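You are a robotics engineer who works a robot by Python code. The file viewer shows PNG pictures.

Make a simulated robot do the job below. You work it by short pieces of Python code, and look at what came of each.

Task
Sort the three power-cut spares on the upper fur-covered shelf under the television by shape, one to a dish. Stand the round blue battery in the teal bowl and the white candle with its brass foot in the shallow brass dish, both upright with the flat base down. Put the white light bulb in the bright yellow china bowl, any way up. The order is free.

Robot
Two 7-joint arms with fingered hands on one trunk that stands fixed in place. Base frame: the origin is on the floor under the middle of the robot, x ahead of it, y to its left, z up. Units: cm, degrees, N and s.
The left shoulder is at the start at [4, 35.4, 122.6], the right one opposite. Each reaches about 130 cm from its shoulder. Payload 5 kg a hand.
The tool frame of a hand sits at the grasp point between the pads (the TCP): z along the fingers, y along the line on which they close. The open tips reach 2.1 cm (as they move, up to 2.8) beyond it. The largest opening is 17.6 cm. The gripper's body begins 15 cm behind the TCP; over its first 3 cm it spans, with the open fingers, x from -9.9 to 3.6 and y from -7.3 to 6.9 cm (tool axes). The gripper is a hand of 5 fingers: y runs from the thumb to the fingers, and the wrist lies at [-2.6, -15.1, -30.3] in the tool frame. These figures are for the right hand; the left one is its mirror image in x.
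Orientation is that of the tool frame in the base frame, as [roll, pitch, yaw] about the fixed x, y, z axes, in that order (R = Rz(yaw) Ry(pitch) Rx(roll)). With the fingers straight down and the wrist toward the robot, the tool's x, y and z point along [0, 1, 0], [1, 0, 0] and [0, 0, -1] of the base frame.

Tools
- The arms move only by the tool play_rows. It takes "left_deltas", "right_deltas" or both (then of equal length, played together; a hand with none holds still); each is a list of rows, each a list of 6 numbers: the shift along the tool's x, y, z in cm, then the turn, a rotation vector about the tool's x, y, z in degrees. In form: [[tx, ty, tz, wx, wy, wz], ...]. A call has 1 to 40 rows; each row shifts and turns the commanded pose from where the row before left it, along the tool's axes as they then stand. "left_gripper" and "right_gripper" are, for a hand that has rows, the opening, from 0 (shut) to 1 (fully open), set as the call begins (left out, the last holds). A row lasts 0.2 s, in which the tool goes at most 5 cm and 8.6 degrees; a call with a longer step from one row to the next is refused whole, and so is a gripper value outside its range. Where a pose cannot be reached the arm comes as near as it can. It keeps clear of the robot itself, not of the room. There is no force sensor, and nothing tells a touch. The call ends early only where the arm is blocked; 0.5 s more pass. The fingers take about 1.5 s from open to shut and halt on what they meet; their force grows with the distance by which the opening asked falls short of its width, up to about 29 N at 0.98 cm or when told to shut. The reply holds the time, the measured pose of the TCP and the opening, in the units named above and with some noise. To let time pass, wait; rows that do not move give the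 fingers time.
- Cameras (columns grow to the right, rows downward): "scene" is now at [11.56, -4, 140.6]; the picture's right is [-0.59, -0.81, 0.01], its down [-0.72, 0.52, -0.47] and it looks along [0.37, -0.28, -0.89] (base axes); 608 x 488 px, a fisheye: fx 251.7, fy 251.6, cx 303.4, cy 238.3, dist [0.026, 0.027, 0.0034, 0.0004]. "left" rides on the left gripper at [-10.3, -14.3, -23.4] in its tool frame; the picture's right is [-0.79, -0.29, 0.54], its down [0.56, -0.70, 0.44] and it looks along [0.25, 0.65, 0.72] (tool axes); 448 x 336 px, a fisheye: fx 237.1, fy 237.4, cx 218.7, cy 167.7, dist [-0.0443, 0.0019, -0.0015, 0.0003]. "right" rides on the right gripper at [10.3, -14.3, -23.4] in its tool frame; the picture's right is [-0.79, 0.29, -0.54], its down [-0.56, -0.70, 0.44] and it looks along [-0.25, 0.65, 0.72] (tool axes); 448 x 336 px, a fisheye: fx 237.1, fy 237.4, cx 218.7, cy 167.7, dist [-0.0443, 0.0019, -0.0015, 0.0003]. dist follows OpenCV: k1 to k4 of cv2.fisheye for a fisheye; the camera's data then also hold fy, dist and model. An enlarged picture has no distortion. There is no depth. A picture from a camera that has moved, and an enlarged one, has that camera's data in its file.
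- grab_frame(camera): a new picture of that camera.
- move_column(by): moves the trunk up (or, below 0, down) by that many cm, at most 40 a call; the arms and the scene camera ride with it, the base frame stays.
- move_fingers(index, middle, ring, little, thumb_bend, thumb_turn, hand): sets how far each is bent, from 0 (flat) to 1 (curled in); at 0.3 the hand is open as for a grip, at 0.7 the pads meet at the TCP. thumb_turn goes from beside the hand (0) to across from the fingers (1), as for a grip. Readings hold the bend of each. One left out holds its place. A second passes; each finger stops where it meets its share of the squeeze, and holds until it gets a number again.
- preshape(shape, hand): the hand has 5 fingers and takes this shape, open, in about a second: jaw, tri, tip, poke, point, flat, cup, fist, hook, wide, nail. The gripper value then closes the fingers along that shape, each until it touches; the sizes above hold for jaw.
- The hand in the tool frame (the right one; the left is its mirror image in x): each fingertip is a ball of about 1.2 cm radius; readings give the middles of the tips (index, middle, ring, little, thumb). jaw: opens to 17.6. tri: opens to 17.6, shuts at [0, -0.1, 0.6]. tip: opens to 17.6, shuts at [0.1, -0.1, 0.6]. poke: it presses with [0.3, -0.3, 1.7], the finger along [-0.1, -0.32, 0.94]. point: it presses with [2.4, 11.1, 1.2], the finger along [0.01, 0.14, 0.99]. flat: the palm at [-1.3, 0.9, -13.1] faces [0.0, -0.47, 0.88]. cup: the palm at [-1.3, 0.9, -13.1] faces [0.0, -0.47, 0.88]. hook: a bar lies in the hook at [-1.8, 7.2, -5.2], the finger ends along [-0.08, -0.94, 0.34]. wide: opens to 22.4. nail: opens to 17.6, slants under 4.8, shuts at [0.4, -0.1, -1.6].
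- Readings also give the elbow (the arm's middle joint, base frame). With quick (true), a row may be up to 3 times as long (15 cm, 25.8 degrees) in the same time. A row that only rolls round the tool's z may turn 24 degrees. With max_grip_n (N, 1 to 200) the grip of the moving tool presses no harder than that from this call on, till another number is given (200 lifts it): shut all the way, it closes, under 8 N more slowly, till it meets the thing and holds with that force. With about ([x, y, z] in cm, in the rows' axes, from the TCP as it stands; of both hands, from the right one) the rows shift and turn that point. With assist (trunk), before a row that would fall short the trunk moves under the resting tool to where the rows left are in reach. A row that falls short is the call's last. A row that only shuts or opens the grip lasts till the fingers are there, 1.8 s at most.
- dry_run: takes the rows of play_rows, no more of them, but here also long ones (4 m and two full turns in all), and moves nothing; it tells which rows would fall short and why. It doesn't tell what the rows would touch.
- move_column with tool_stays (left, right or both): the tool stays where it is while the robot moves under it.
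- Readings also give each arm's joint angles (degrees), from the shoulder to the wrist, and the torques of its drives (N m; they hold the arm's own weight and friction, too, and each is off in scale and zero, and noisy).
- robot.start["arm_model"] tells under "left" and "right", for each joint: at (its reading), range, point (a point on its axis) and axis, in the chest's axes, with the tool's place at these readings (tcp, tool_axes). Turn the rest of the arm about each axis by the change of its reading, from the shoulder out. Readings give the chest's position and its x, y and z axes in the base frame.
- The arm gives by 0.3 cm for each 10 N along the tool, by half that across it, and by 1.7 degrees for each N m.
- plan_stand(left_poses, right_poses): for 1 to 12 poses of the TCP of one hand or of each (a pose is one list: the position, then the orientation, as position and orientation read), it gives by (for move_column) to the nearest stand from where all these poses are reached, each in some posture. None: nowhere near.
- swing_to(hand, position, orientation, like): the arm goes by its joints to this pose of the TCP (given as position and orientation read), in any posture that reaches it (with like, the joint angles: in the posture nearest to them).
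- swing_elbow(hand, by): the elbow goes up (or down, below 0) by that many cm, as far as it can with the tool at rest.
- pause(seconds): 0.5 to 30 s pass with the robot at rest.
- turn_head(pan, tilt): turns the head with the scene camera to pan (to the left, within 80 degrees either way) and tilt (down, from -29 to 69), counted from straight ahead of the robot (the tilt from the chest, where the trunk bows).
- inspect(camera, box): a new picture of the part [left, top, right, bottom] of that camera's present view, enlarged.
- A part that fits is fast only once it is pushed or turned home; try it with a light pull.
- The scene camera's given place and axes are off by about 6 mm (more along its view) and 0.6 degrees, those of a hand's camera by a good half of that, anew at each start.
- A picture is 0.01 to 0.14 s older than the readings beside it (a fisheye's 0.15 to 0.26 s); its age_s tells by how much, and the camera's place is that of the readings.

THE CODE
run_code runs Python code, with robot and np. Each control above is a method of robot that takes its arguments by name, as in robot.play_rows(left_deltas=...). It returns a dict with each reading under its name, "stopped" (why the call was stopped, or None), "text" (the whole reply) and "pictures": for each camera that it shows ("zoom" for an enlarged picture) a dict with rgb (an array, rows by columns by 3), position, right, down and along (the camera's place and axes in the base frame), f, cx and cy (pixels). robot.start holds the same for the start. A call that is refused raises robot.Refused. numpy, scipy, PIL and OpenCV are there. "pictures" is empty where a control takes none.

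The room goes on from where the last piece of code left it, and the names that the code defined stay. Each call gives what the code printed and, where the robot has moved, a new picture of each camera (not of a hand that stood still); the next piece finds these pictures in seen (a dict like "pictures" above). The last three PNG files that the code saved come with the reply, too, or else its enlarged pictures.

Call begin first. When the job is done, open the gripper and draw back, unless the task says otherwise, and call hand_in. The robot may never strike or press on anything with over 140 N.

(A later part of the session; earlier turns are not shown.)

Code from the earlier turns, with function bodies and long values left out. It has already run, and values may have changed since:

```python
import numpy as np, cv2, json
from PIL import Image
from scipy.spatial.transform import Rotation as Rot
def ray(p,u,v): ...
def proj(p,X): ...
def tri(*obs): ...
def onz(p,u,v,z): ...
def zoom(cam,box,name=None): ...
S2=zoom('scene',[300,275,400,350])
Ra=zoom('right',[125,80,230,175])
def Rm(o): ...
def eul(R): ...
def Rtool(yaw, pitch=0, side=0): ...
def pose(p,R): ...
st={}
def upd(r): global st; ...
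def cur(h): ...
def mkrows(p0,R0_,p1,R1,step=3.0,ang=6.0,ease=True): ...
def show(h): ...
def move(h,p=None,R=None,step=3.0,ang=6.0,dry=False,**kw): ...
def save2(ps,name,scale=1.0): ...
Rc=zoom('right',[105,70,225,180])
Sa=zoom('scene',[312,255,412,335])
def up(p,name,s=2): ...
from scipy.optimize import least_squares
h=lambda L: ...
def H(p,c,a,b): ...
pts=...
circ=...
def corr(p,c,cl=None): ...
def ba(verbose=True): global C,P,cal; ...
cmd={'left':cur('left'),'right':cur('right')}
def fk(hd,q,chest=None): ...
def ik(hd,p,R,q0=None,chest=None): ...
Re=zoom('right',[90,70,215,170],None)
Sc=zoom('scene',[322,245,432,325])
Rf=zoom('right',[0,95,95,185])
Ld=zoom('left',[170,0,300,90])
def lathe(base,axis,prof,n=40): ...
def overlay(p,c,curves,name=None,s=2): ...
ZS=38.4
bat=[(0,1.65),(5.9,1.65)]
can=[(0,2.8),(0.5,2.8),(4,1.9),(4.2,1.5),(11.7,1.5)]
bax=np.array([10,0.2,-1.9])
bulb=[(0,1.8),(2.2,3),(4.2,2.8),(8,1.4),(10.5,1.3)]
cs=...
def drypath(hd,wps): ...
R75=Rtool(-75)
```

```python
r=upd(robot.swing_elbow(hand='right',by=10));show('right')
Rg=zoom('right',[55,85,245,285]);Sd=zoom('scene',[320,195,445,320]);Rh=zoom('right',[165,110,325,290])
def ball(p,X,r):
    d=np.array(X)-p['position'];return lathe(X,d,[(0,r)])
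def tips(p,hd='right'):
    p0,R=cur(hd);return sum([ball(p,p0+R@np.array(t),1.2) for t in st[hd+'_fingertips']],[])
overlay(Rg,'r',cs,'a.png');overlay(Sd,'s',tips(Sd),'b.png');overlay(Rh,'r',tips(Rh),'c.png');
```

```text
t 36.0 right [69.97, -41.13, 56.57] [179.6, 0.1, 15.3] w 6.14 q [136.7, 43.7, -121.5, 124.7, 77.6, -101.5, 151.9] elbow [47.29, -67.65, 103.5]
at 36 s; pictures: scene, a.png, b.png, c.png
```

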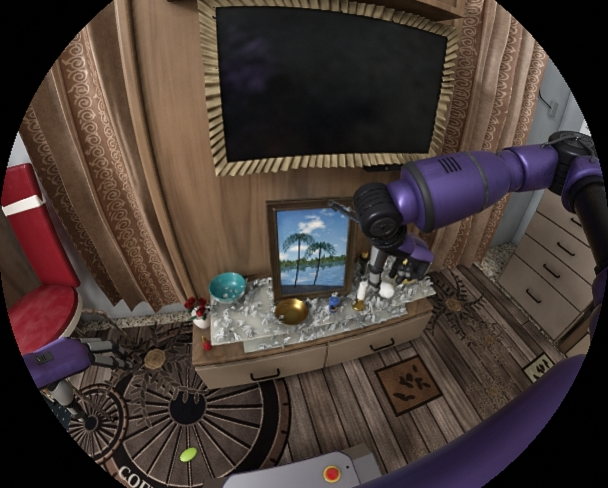

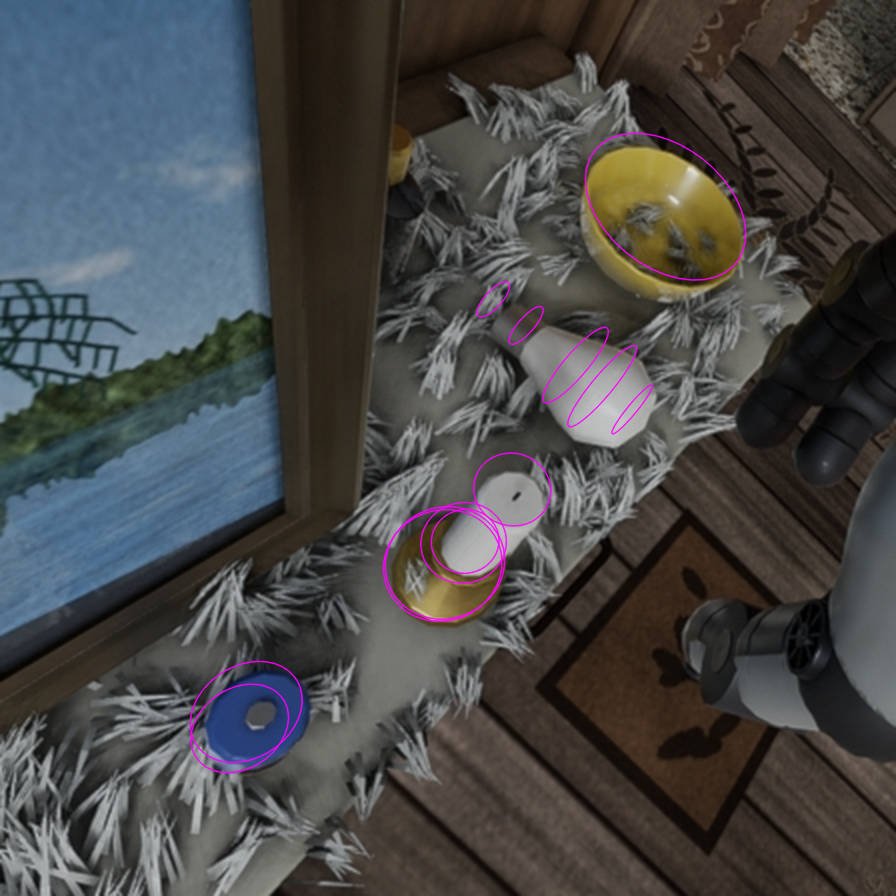

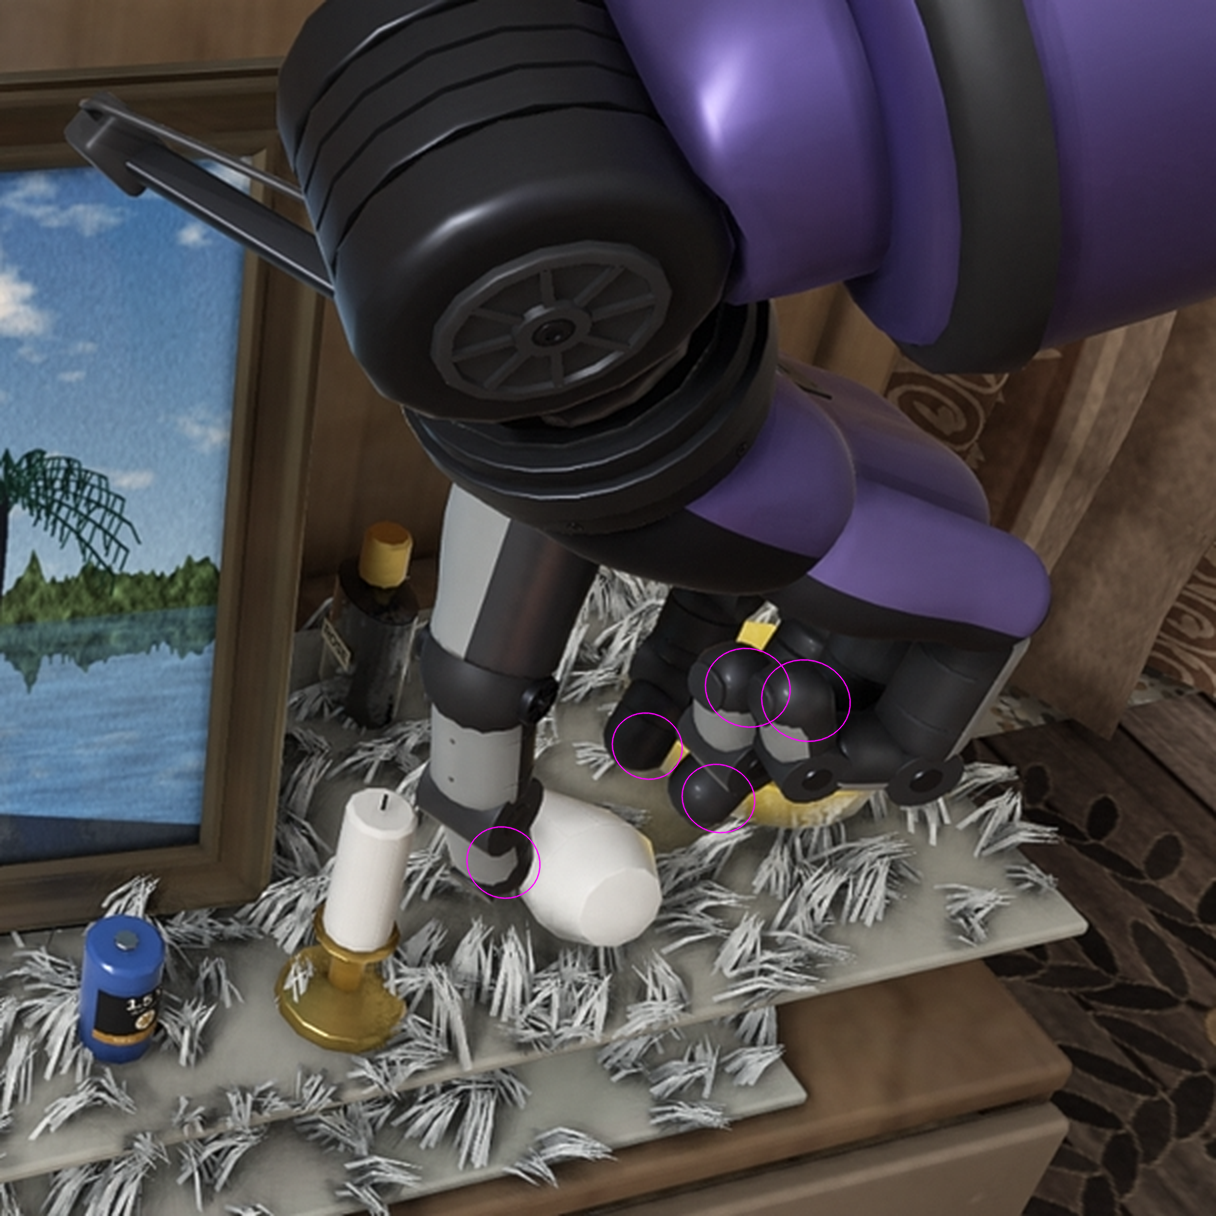

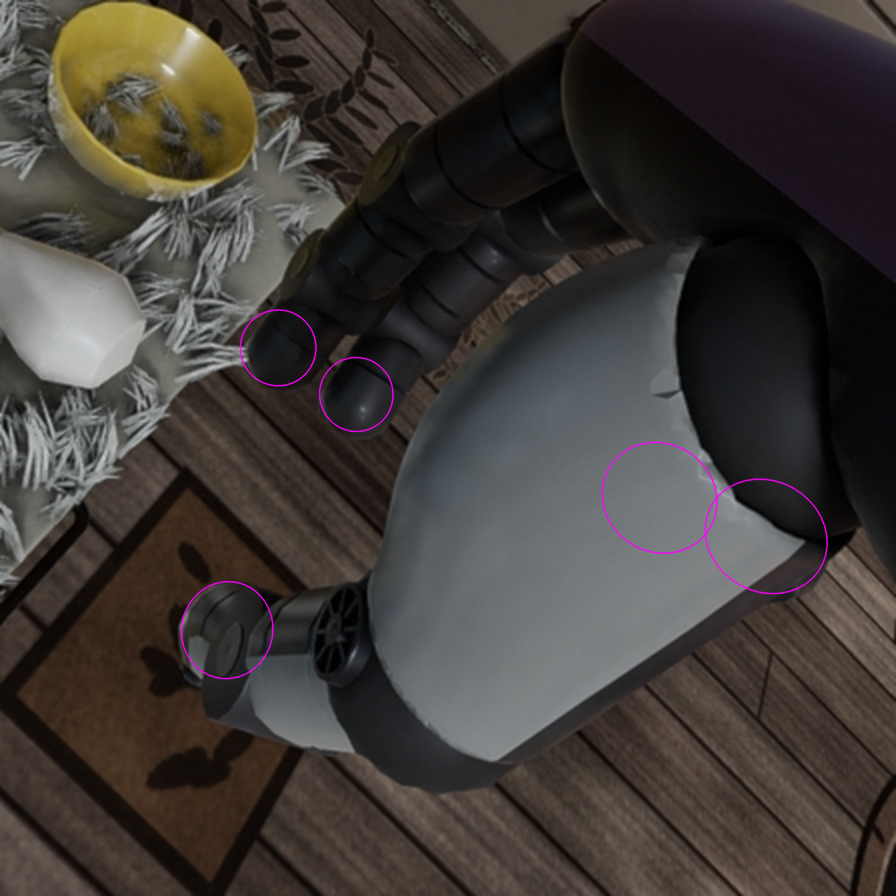

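```python
pts['batt']+=[H(Rg,'r',261,715),H(Sd,'s',127,939)]
pts['candle']+=[H(Rg,'r',514,500),H(Sd,'s',383,808)]
pts['fBRin']+=[H(Rg,'r',285,511),H(Sd,'s',199,838)]
pts['bulbend']+=[H(Sd,'s',614,906)]
circ['yellow']+=[(Rg,'r',h([(586,190),(597,160),(625,146),(665,149),(705,172),(735,205),(746,240),(738,270),(712,286),(675,287),(630,265),(598,228)]))]
ba()
for n in ('batt','candle'):
    o=[x for x in pts[n] if x[0] is Rg][0]
    print(n,onz(corr(Rg,'r'),o[2],o[3],P[n][2]))
```

```text
s [-0.68  0.24  0.02 -0.15  0.54 -0.36]
l [-0.11  0.03  0.4   0.01  0.29  0.49]
r [-0.11 -0.18 -0.26 -0.05 -0.07  0.1 ]
batt [ 77.97 -27.65  44.62] [0.38, 0.06, 0.09, 0.06, 0.04, 0.08, 0.07, 0.21, 0.13, 0.08, 0.22, 0.23]
candle [ 77.29 -37.65  50.2 ] [0.36, 0.06, 0.11, 0.09, 0.16, 0.17, 0.11, 0.17, 0.32]
fBRin [ 83.87 -33.49  42.51] [0.08, 0.08, 0.06, 0.15, 0.13, 0.11, 0.23, 0.19]
fBLin [ 86.41 -11.05  42.53] [0.03, 0.04, 0.11, 0.25, 0.11]
palm1 [ 86.56 -15.83  44.82] [0.05, 0.08, 0.08, 0.01, 0.08]
palm2 [ 85.83 -22.65  44.78] [0.12, 0.09, 0.03, 0.11, 0.11]
shelfFL [73.08 15.77 38.61] [0.3, 0.09, 0.09, 0.13]
lowFL [75.67  6.37 25.82] [0.24, 0.09, 0.28, 0.29, 0.07, 0.19]
bulbend [ 76.77 -49.94  41.59] [0.34, 0.09, 0.14, 0.14, 0.03, 0.17, 0.49]
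fTL [92.95 -9.21 77.19] [0.61, 0.07, 0.47]
fTR [ 89.51 -37.53  76.83] [0.26, 0.11, 0.4]
fBL [85.7  -7.86 39.78] [0.3, 0.11, 0.16]
fBR [ 81.49 -35.91  41.4 ] [0.34, 0.37, 0.03]
bulbneck [ 83.07 -49.1   42.9 ] [0.08, 0.1, 0.41, 0.14]
lowFR [ 75.47 -63.35  25.74] [0.09, 0.17, 0.16, 0.16]
teal [93.95  8.27 44.17  6.99] [0.11, 0.15, 0.34, 0.15]
brass [ 78.79 -12.63  41.76   5.74] [0.13, 0.1, 0.11, 0.17]
yellow [ 84.6  -62.38  43.49   5.91] [0.09, 0.06, 0.27, 0.14, 0.08, 0.37]
batt [ 77.86 -27.84  44.62]
candle [ 77.23 -37.48  50.2 ]
at 36 s; pictures: none, as the robot has not moved
```

```python
move('right',(77.25,-37.55,54),R75,step=1.5);
def models():
    return lathe([*P['batt'][:2],ZS],[0,0,1],bat)+lathe([*P['candle'][:2],ZS],[0,0,1],can)
ZS=38.55;bat=[(0,1.5),(5.9,1.5)];can=[(0.3,2.7),(4.1,1.85),(11.6,1.3)]
Ri=zoom('right',[130,130,290,290]);Se=zoom('scene',[310,215,420,325])
overlay(Ri,'r',models()+tips(Ri),'a.png');overlay(Se,'s',models()+tips(Se),'b.png');
```

```text
t 38.3 right [77.24, -37.61, 53.92] [179.8, -0.1, 15.2] w 6.14 q [132.8, 36.8, -120.5, 113.2, 77.0, -98.6, 148.4] elbow [51.89, -62.74, 101.8]
at 38 s; pictures: scene, right, a.png, b.png
```

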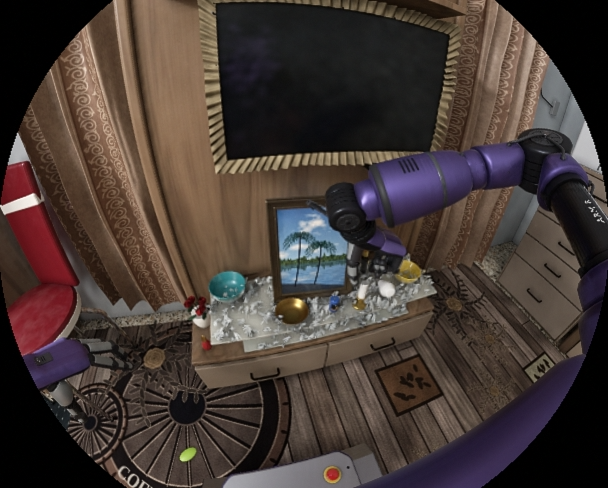

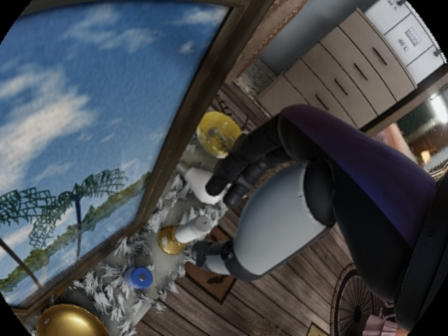

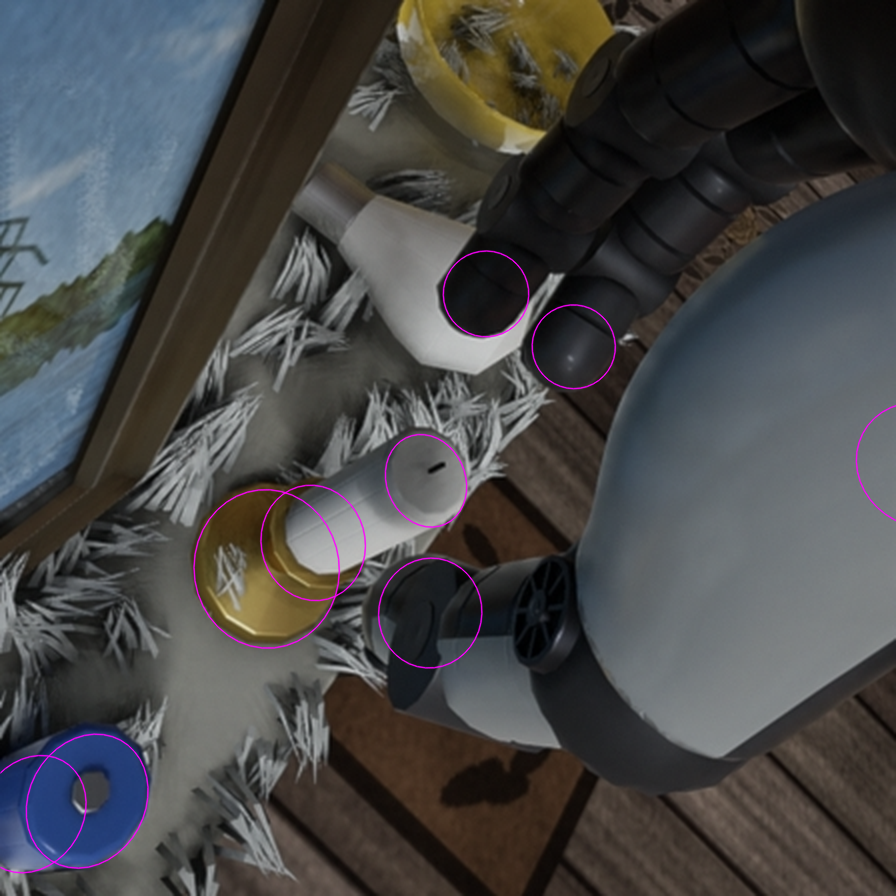

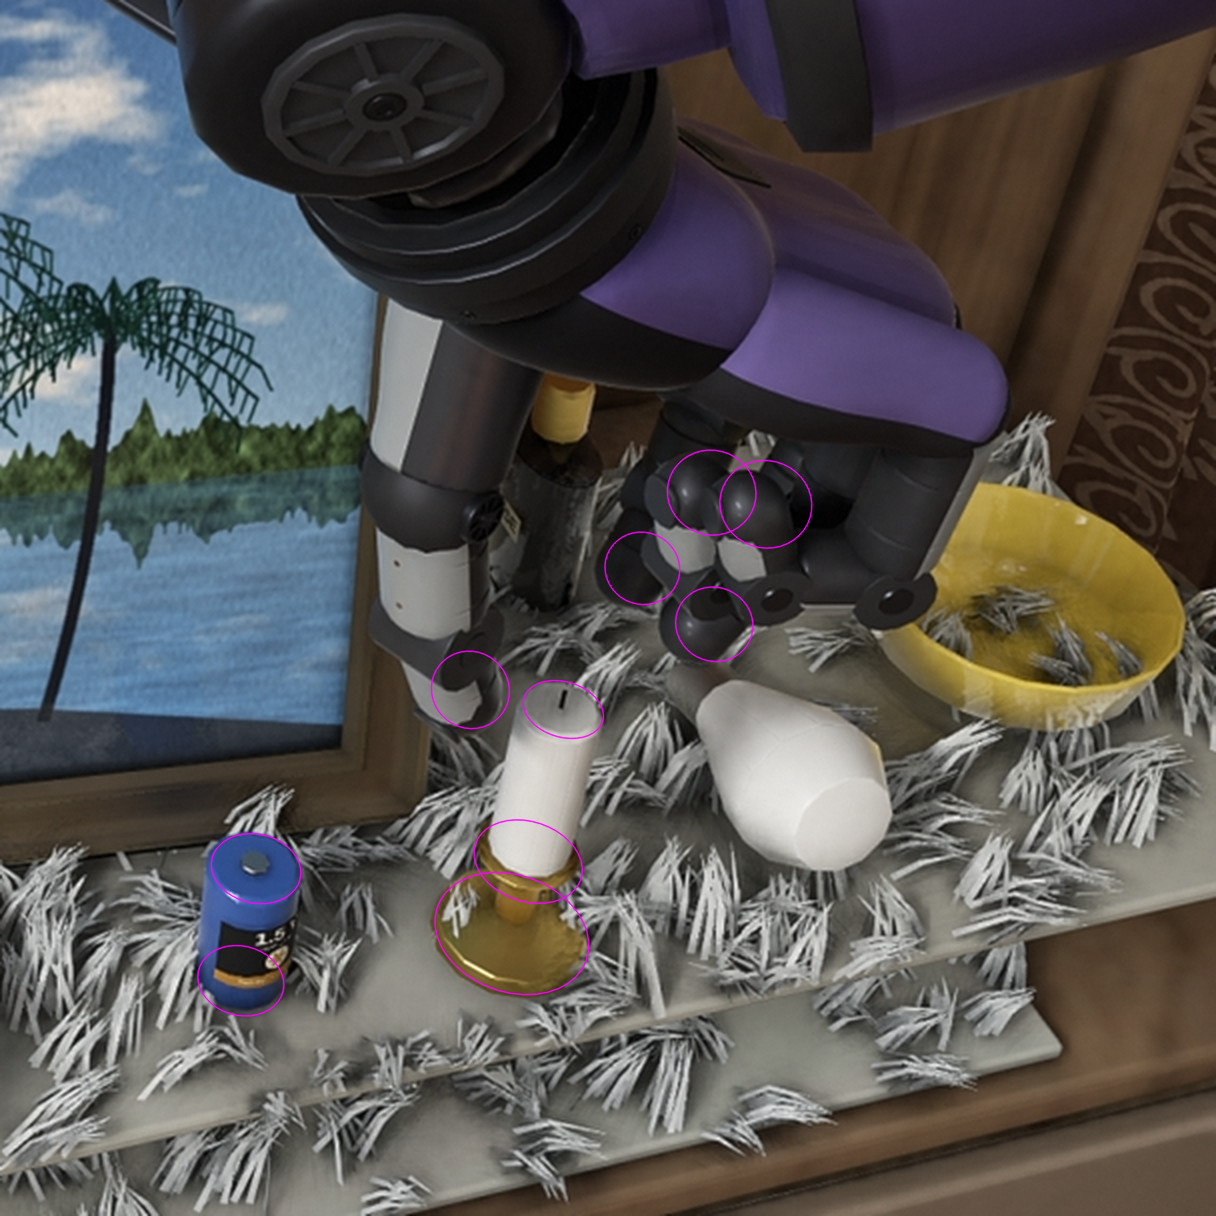

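```python
move('right',(77.25,-37.65,47.3),R75,step=1.2);
r=upd(robot.play_rows(right_deltas=[[0]*6]*2,right_gripper=0.24,max_grip_n=6));print(r['right_fingertips'],r['right_grip_width'])
Ri=zoom('right',[150,150,280,280]);Se=zoom('scene',[320,240,410,330])
overlay(Ri,'r',models()+tips(Ri),'a.png');overlay(Se,'s',models()+tips(Se),'b.png');
```

```text
t 40.5 right [77.24, -37.81, 47.31] [179.7, -0.1, 15.1] w 6.14 q [126.2, 35.7, -122.0, 111.4, 71.9, -95.8, 151.0] elbow [53.21, -62.38, 98.31]
[[1.51, 3.35, 0.68], [-1.5, 3.34, 0.67], [-4.35, -1.21, -9.65], [-6.31, -1.43, -10.83], [-0.02, -3.67, 0.47]] 4.3
at 42 s; pictures: scene, right, a.png, b.png
```

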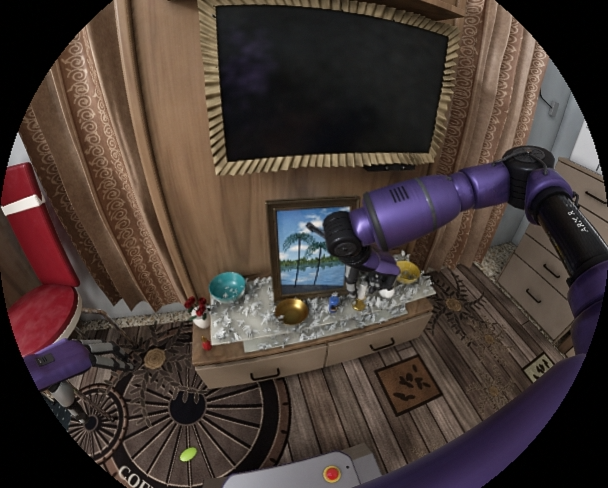

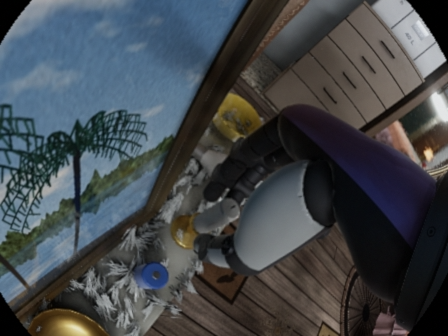

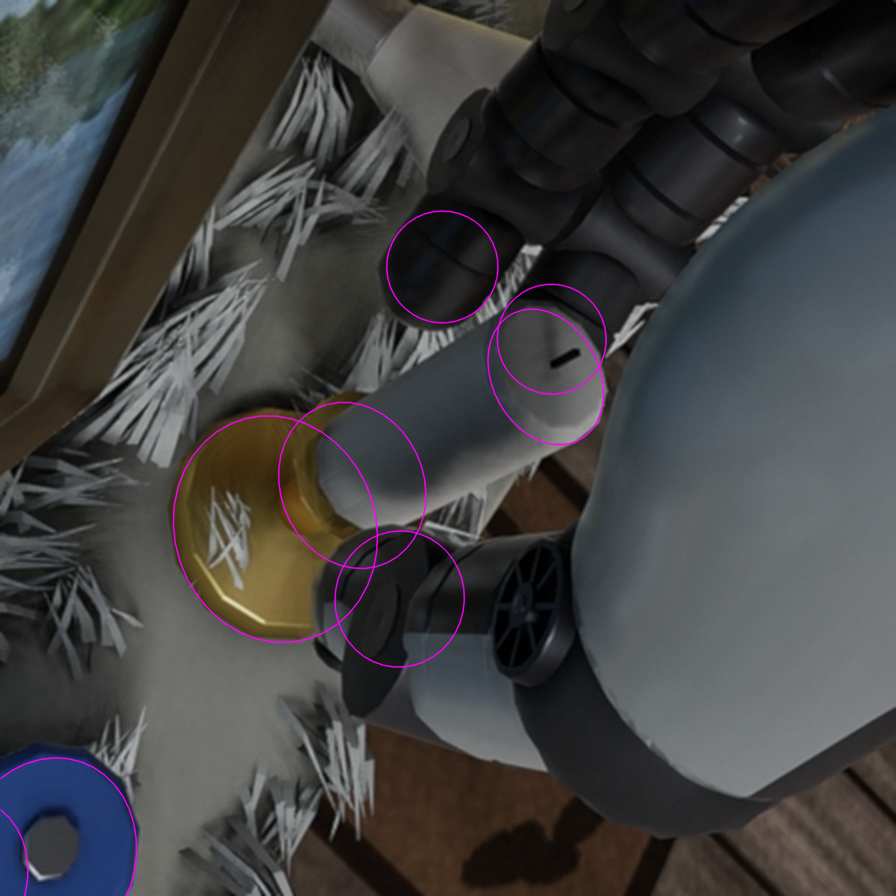

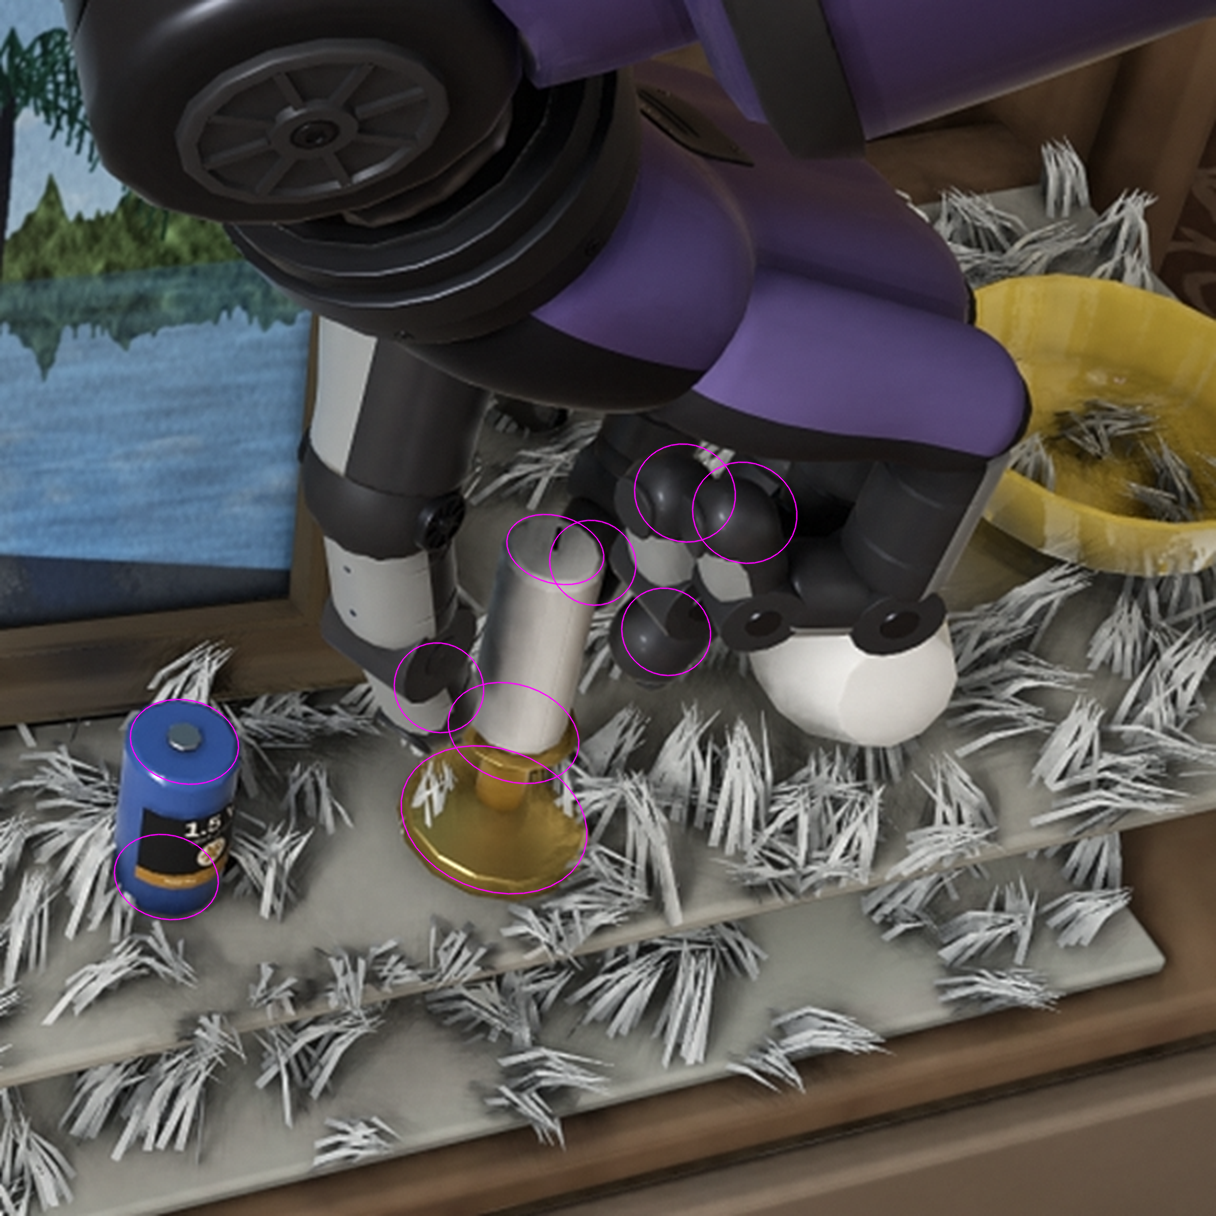

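```python
r=upd(robot.play_rows(right_deltas=[[0]*6]*10,right_gripper=0.0,max_grip_n=7));print(r['right_fingertips'],r['right_grip_width'],r['right_bend']);show('right')
Rk=zoom('right',[150,150,280,280]);Sf=zoom('scene',[320,240,410,330])
overlay(Rk,'r',models()+tips(Rk),'a.png');overlay(Sf,'s',models()+tips(Sf),'b.png');
```

```text
[[1.62, 2.0, 0.75], [-1.47, 2.0, 0.66], [-4.49, -0.79, -11.53], [-6.45, -0.91, -12.3], [0.08, -2.51, 0.51]] 1.72 [0.66, 0.67, 1.0, 1.0, 0.65, 1.0]
t 45.4 right [77.16, -37.73, 47.23] [179.8, -0.1, 15.1] w 1.72 q [126.2, 35.8, -122.0, 111.4, 71.9, -95.8, 151.0] elbow [53.22, -62.16, 97.91]
at 45 s; pictures: scene, right, a.png, b.png
```

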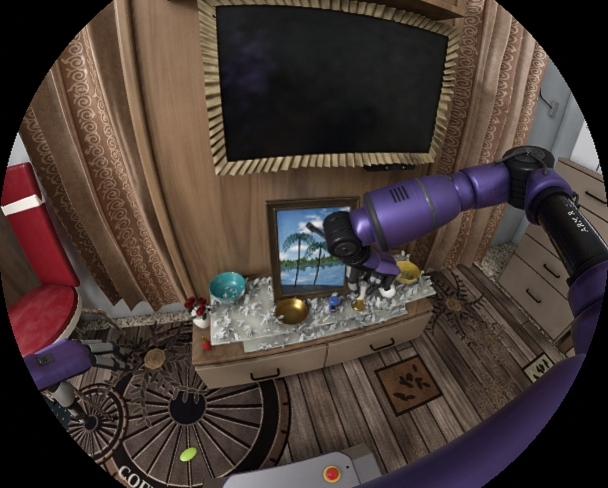

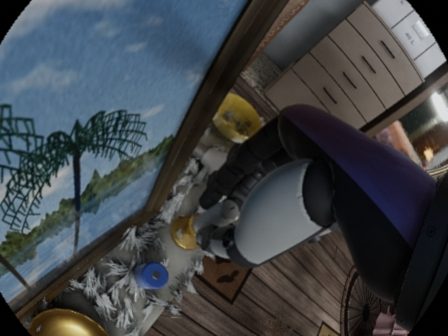

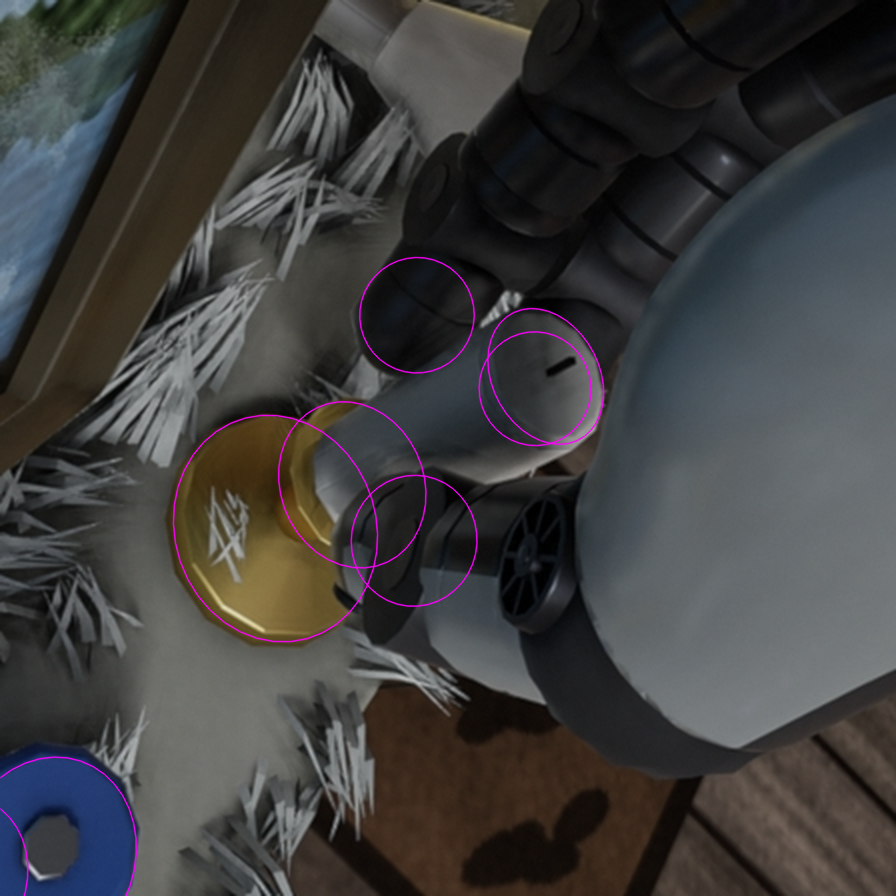

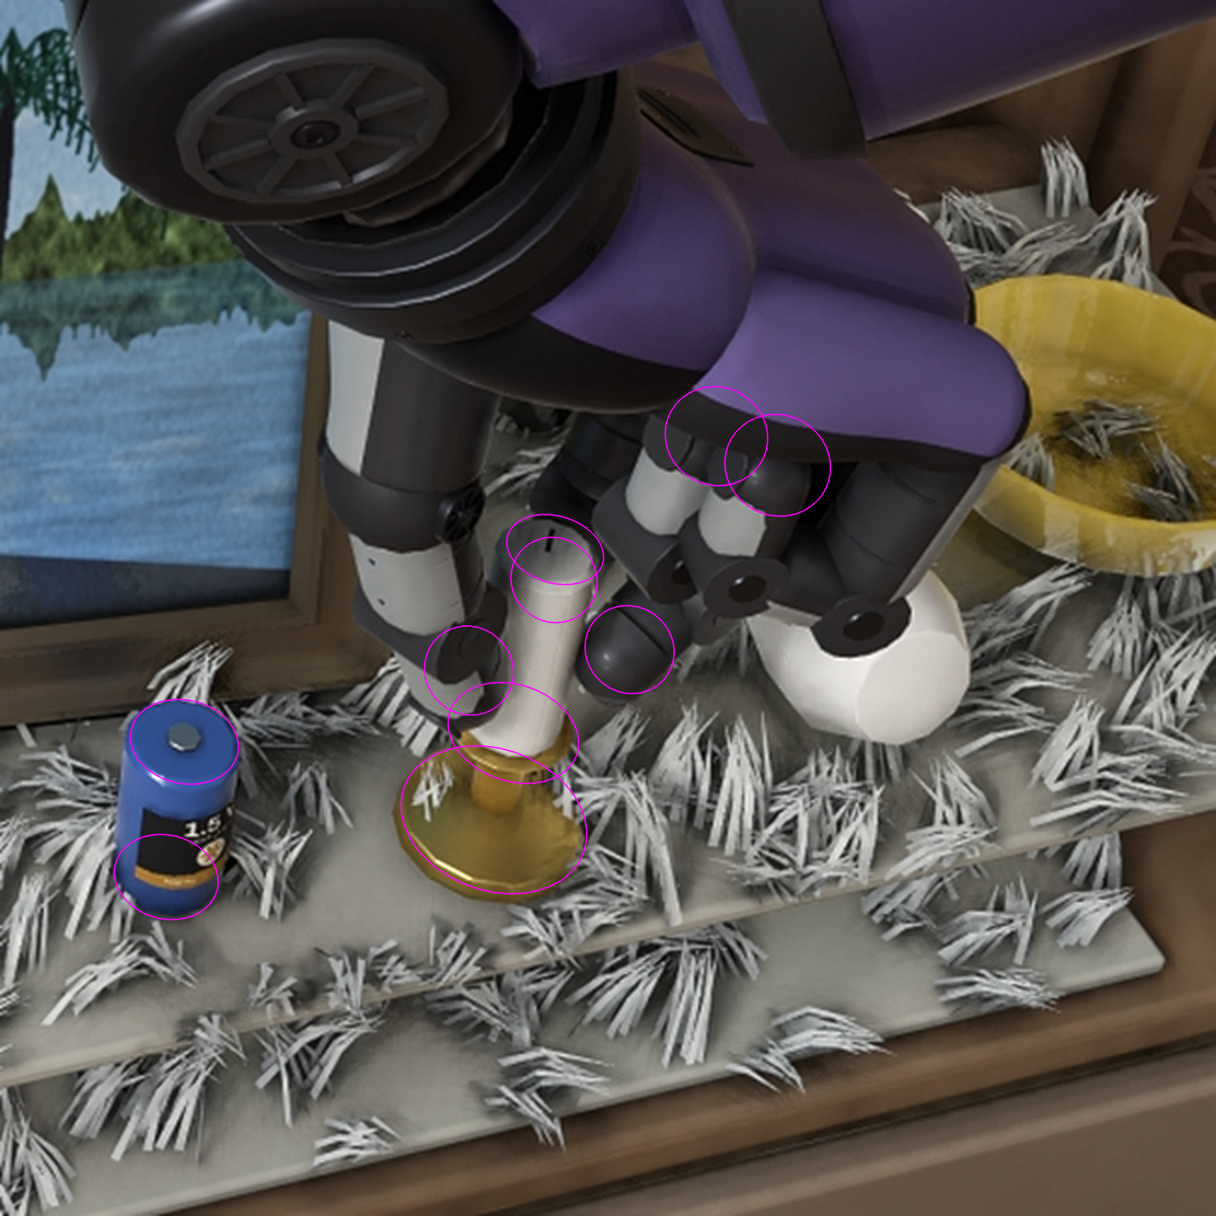

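```python
pg,Rg_=cur('right')
held=lambda base,prof,pg=None,Rg0=None:[ (cur('right')[1]@Rg0.T@(c-pg).T).T+cur('right')[0] for c in lathe(base,[0,0,1],prof)]
candle_base=np.array([77.3,-37.55,ZS]);cg=(pg.copy(),Rg_.copy())
move('right',(77.25,-37.65,49.3),R75,step=0.7);
move('right',(76.5,-37.65,56.3),R75,step=1.5);
print(st['right_fingertips'])
Rk=zoom('right',[150,150,280,280]);Sf=zoom('scene',[320,230,420,330])
overlay(Rk,'r',held(candle_base,can,*cg),'a.png');overlay(Sf,'s',held(candle_base,can,*cg),'b.png');
```

```text
t 46.9 right [77.17, -37.75, 49.43] [179.7, -0.1, 15.1] w 1.69 q [127.4, 36.3, -120.8, 111.9, 73.0, -97.2, 150.1] elbow [52.94, -62.2, 98.73]
t 49.0 right [76.31, -37.63, 56.27] [179.7, -0.1, 15.1] w 1.69 q [131.9, 37.8, -118.4, 114.3, 77.1, -100.7, 148.2] elbow [50.97, -63.59, 102.82]
[[1.62, 2.0, 0.75], [-1.55, 1.86, 0.64], [-4.49, -0.79, -11.53], [-6.45, -0.91, -12.3], [0.15, -2.43, 0.47]]
at 49 s; pictures: scene, right, a.png, b.png
```

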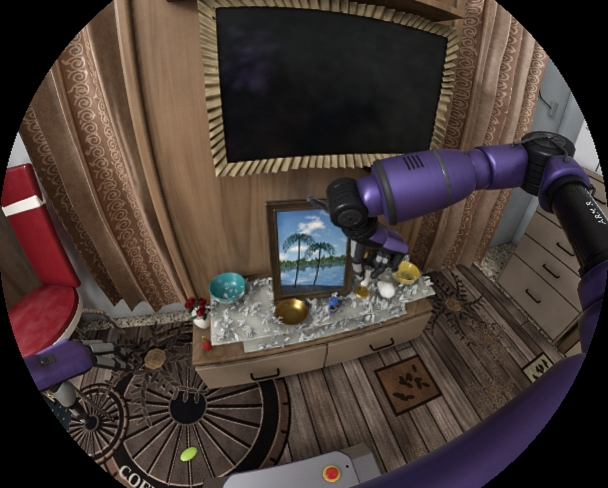

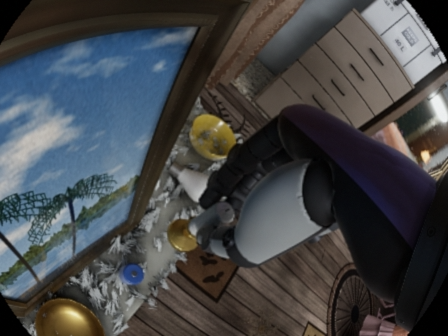

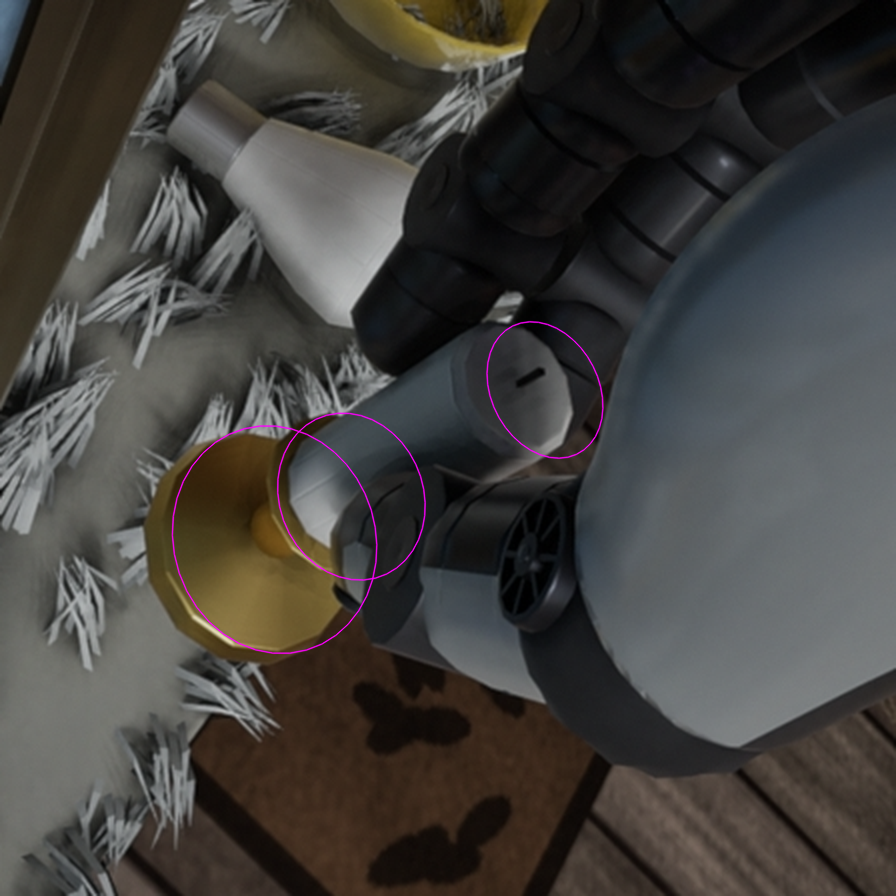

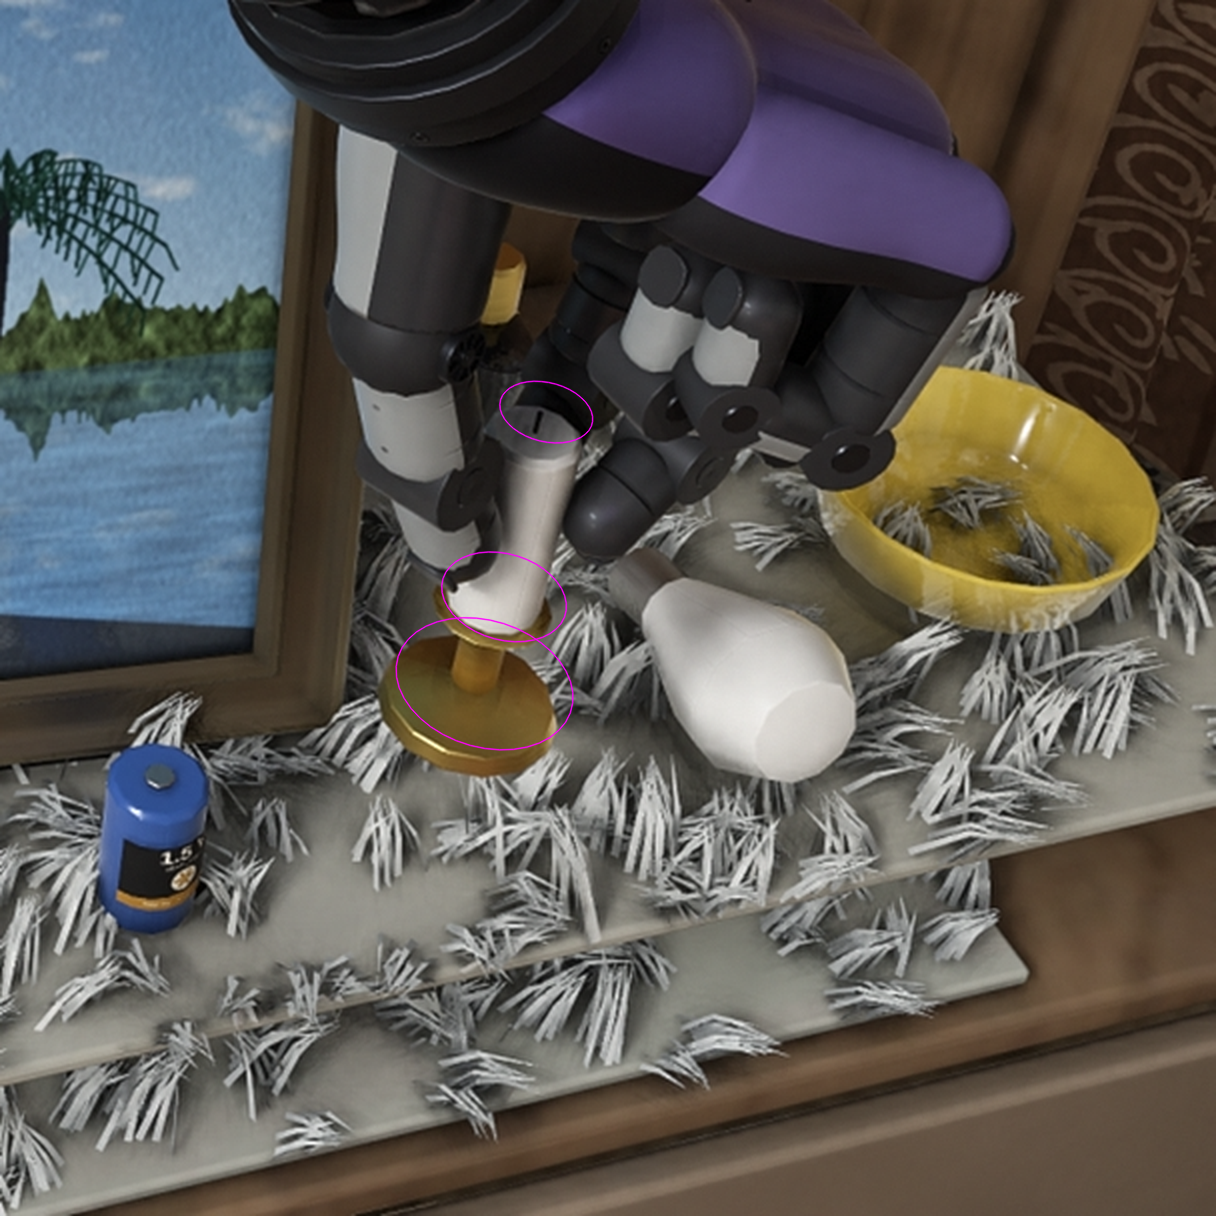

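```python
r=upd(robot.play_rows(right_deltas=[[0]*6]*4,right_gripper=0.0,max_grip_n=15));print(r['right_fingertips'],r['right_grip_width'])
Rk=zoom('right',[150,150,280,280]);Sf=zoom('scene',[335,245,395,305])
overlay(Rk,'r',held(candle_base-[0,0,.8],can,*cg),'a.png');overlay(Sf,'s',held(candle_base-[0,0,.8],can,*cg),'b.png');
```

```text
[[1.62, 2.0, 0.75], [-1.44, 1.88, 0.72], [-4.44, -0.83, -11.4], [-6.45, -0.91, -12.3], [0.11, -2.31, 0.38]] 1.76
at 50 s; pictures: scene, a.png, b.png
```

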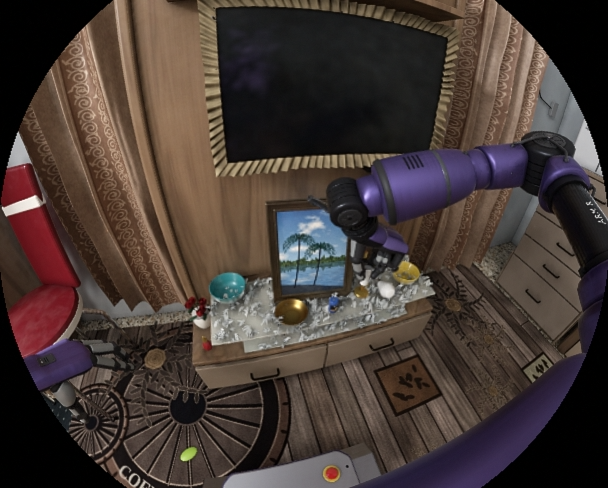

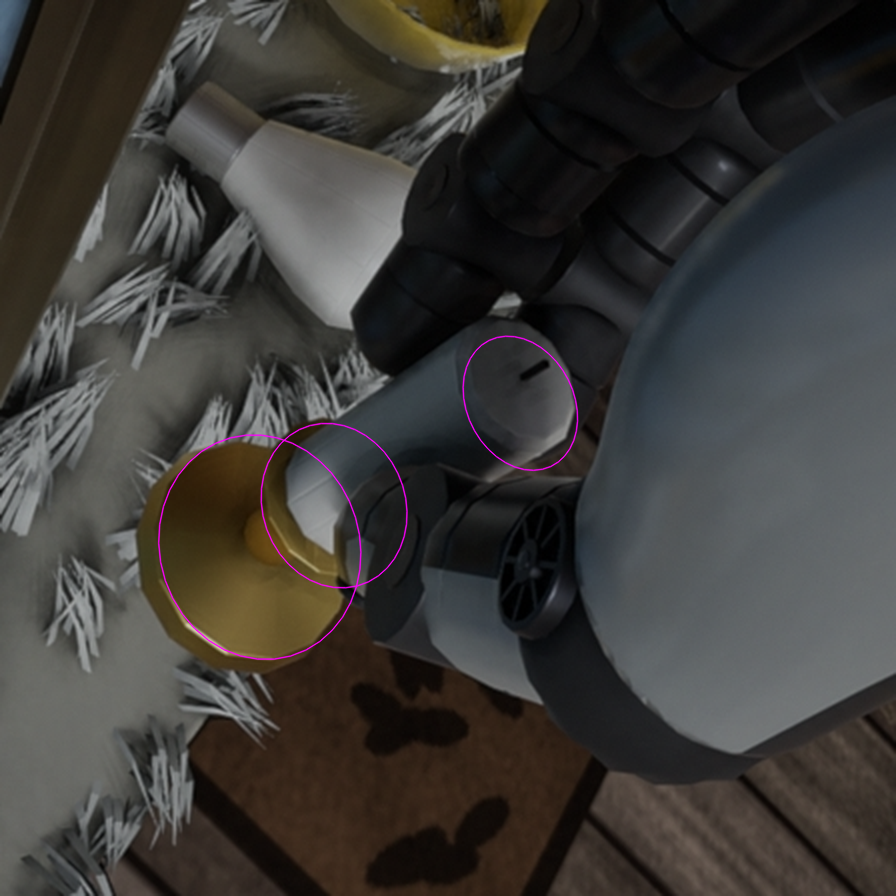

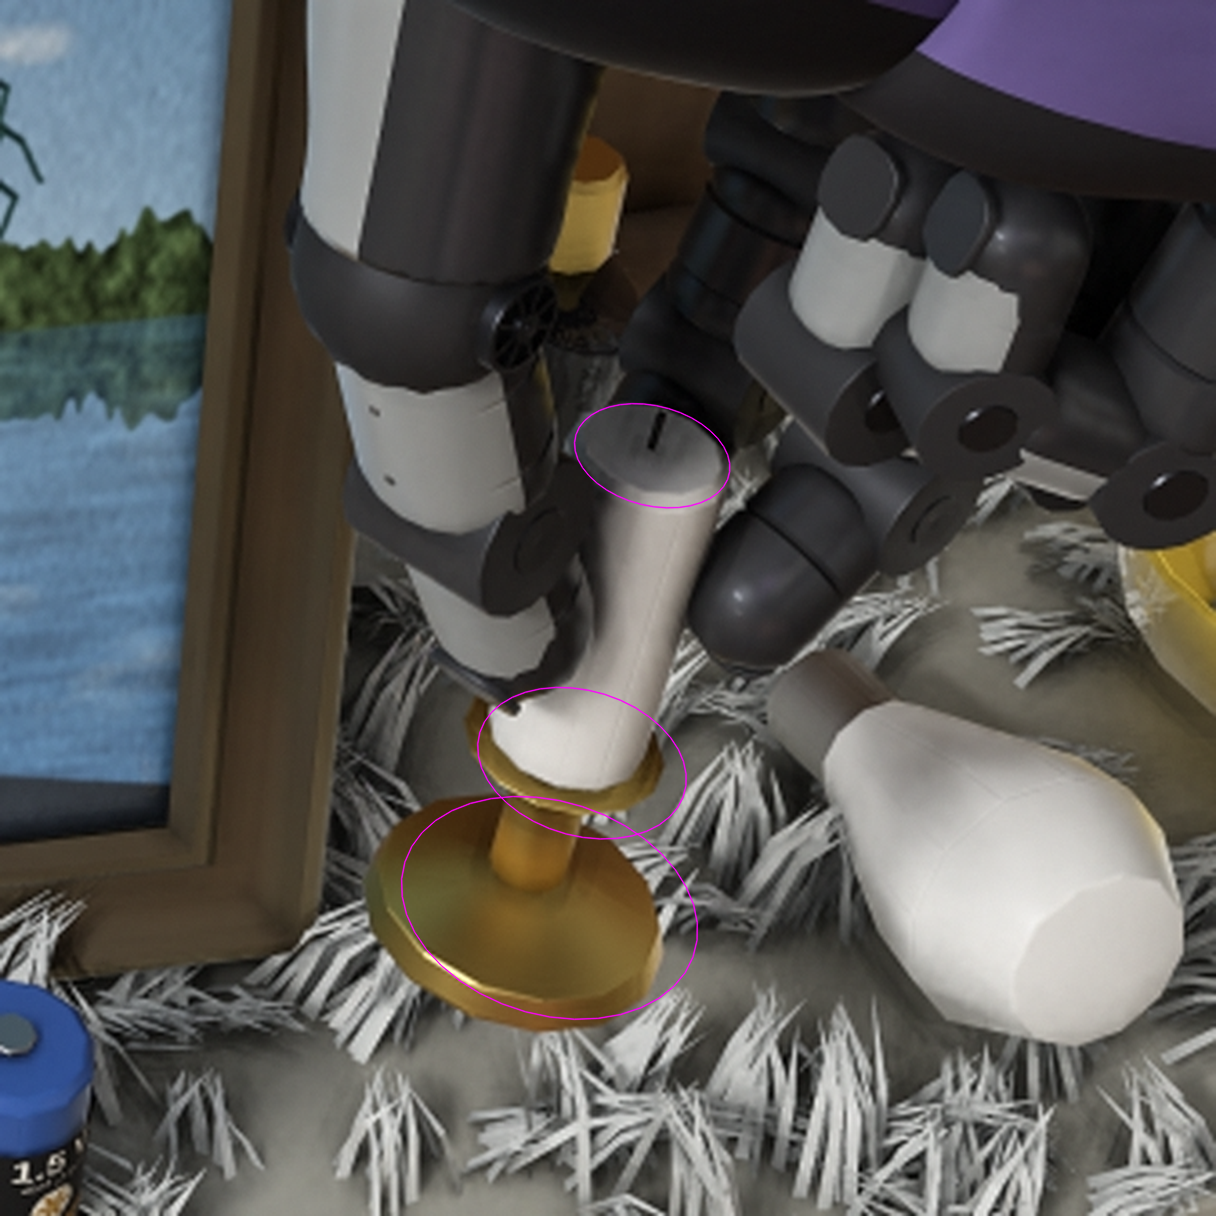

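```python
def fit_obj(top_obs,rings,Htop,x0):
    # x: base(3), tilt(2). rings: (p,c,s,r,[(u,v)...]) in 2x pixel coords
    def ax(x): a=np.array([x[3],x[4],1.]);return a/np.linalg.norm(a)
    def f(x):
        res=[];a=ax(x)
        for p,c,u,v in top_obs:
            o,d=ray(corr(p,c),u,v);X=x[:3]+a*Htop;res+=list(2*((X-o)-d*((X-o)@d)))
        for p,c,s,r,L in rings:
            q=corr(p,c);C=x[:3]+a*s
            for u,v in h(L):
                o,d=ray(q,u,v);Y=o+d*((C-o)@a)/(d@a);res.append(np.linalg.norm(Y-C)-r)
        return np.array(res)
    s=least_squares(f,x0);print('base',s.x[:3].round(2),'tilt deg',np.degrees(s.x[3:]).round(1),'rms',np.sqrt(np.mean(s.fun**2)).round(3))
    return s.x[:3],ax(s.x)
b,a=fit_obj([H(Rk,'r',523,378),H(Sf,'s',652,448)],
  [(Rk,'r',0.05,2.7,[(139,545),(150,487),(152,605),(195,655),(262,671),(310,650)]),
   (Sf,'s',0.05,2.7,[(368,915),(410,975),(480,1017),(560,1031),(625,1012),(655,975)]),
   (Sf,'s',0.55,2.7,[(420,808),(385,840),(640,880),(600,835)])],11.6,[76.4,-37,46.7,0,0])
pT,RT=cur('right');cb_t=RT.T@(b-pT);ca_t=RT.T@a;print(cb_t,ca_t)
```

```text
base [ 76.56 -36.84  46.72] tilt deg [ 0.8 -4.5] rms 0.121
[ 0.41583806 -0.73859674  9.54065703] [-0.00508907  0.08410713 -0.99644372]
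at 50 s; pictures: none, as the robot has not moved
```

```python
def level(R,a_t):
    a=R@a_t;v=np.cross(a,[0,0,1]);return Rot.from_rotvec(v/np.linalg.norm(v)*np.arcsin(np.linalg.norm(v))).as_matrix()@R
Rc_=level(R75,ca_t*0.9+np.array([0,0,-0.1]))
Rc_=level(R75,ca_t)
move('right',(74.5,-35,57.5),Rc_,step=1.5,ang=2);
move('right',(74.5,-21,57.5),Rc_,step=2);
Rl=zoom('right',[70,160,240,330]);Sg=zoom('scene',[265,255,355,345])
def dish(n,zf,rf): return lathe(P[n][:3],[0,0,1],[(0,P[n][3]),(zf-P[n][2],rf)])
def heldc(b_t,a_t,prof):
    p,R=cur('right');return lathe(p+R@b_t,R@a_t,prof)
overlay(Rl,'r',dish('brass',38.9,3.2)+heldc(cb_t,ca_t,can),'a.png');overlay(Sg,'s',dish('brass',38.9,3.2)+heldc(cb_t,ca_t,can),'b.png');
```

```text
t 51.5 right [74.49, -35.0, 57.76] [174.8, -0.1, 15.1] w 1.62 q [132.8, 32.6, -118.6, 115.9, 79.2, -105.2, 153.8] elbow [52.91, -59.76, 104.01]
t 54.1 right [74.46, -21.09, 57.56] [174.8, -0.1, 15.0] w 1.54 q [134.2, 15.0, -119.5, 107.5, 89.9, -101.9, 160.6] elbow [57.43, -45.36, 107.15]
at 54 s; pictures: scene, right, a.png, b.png
```

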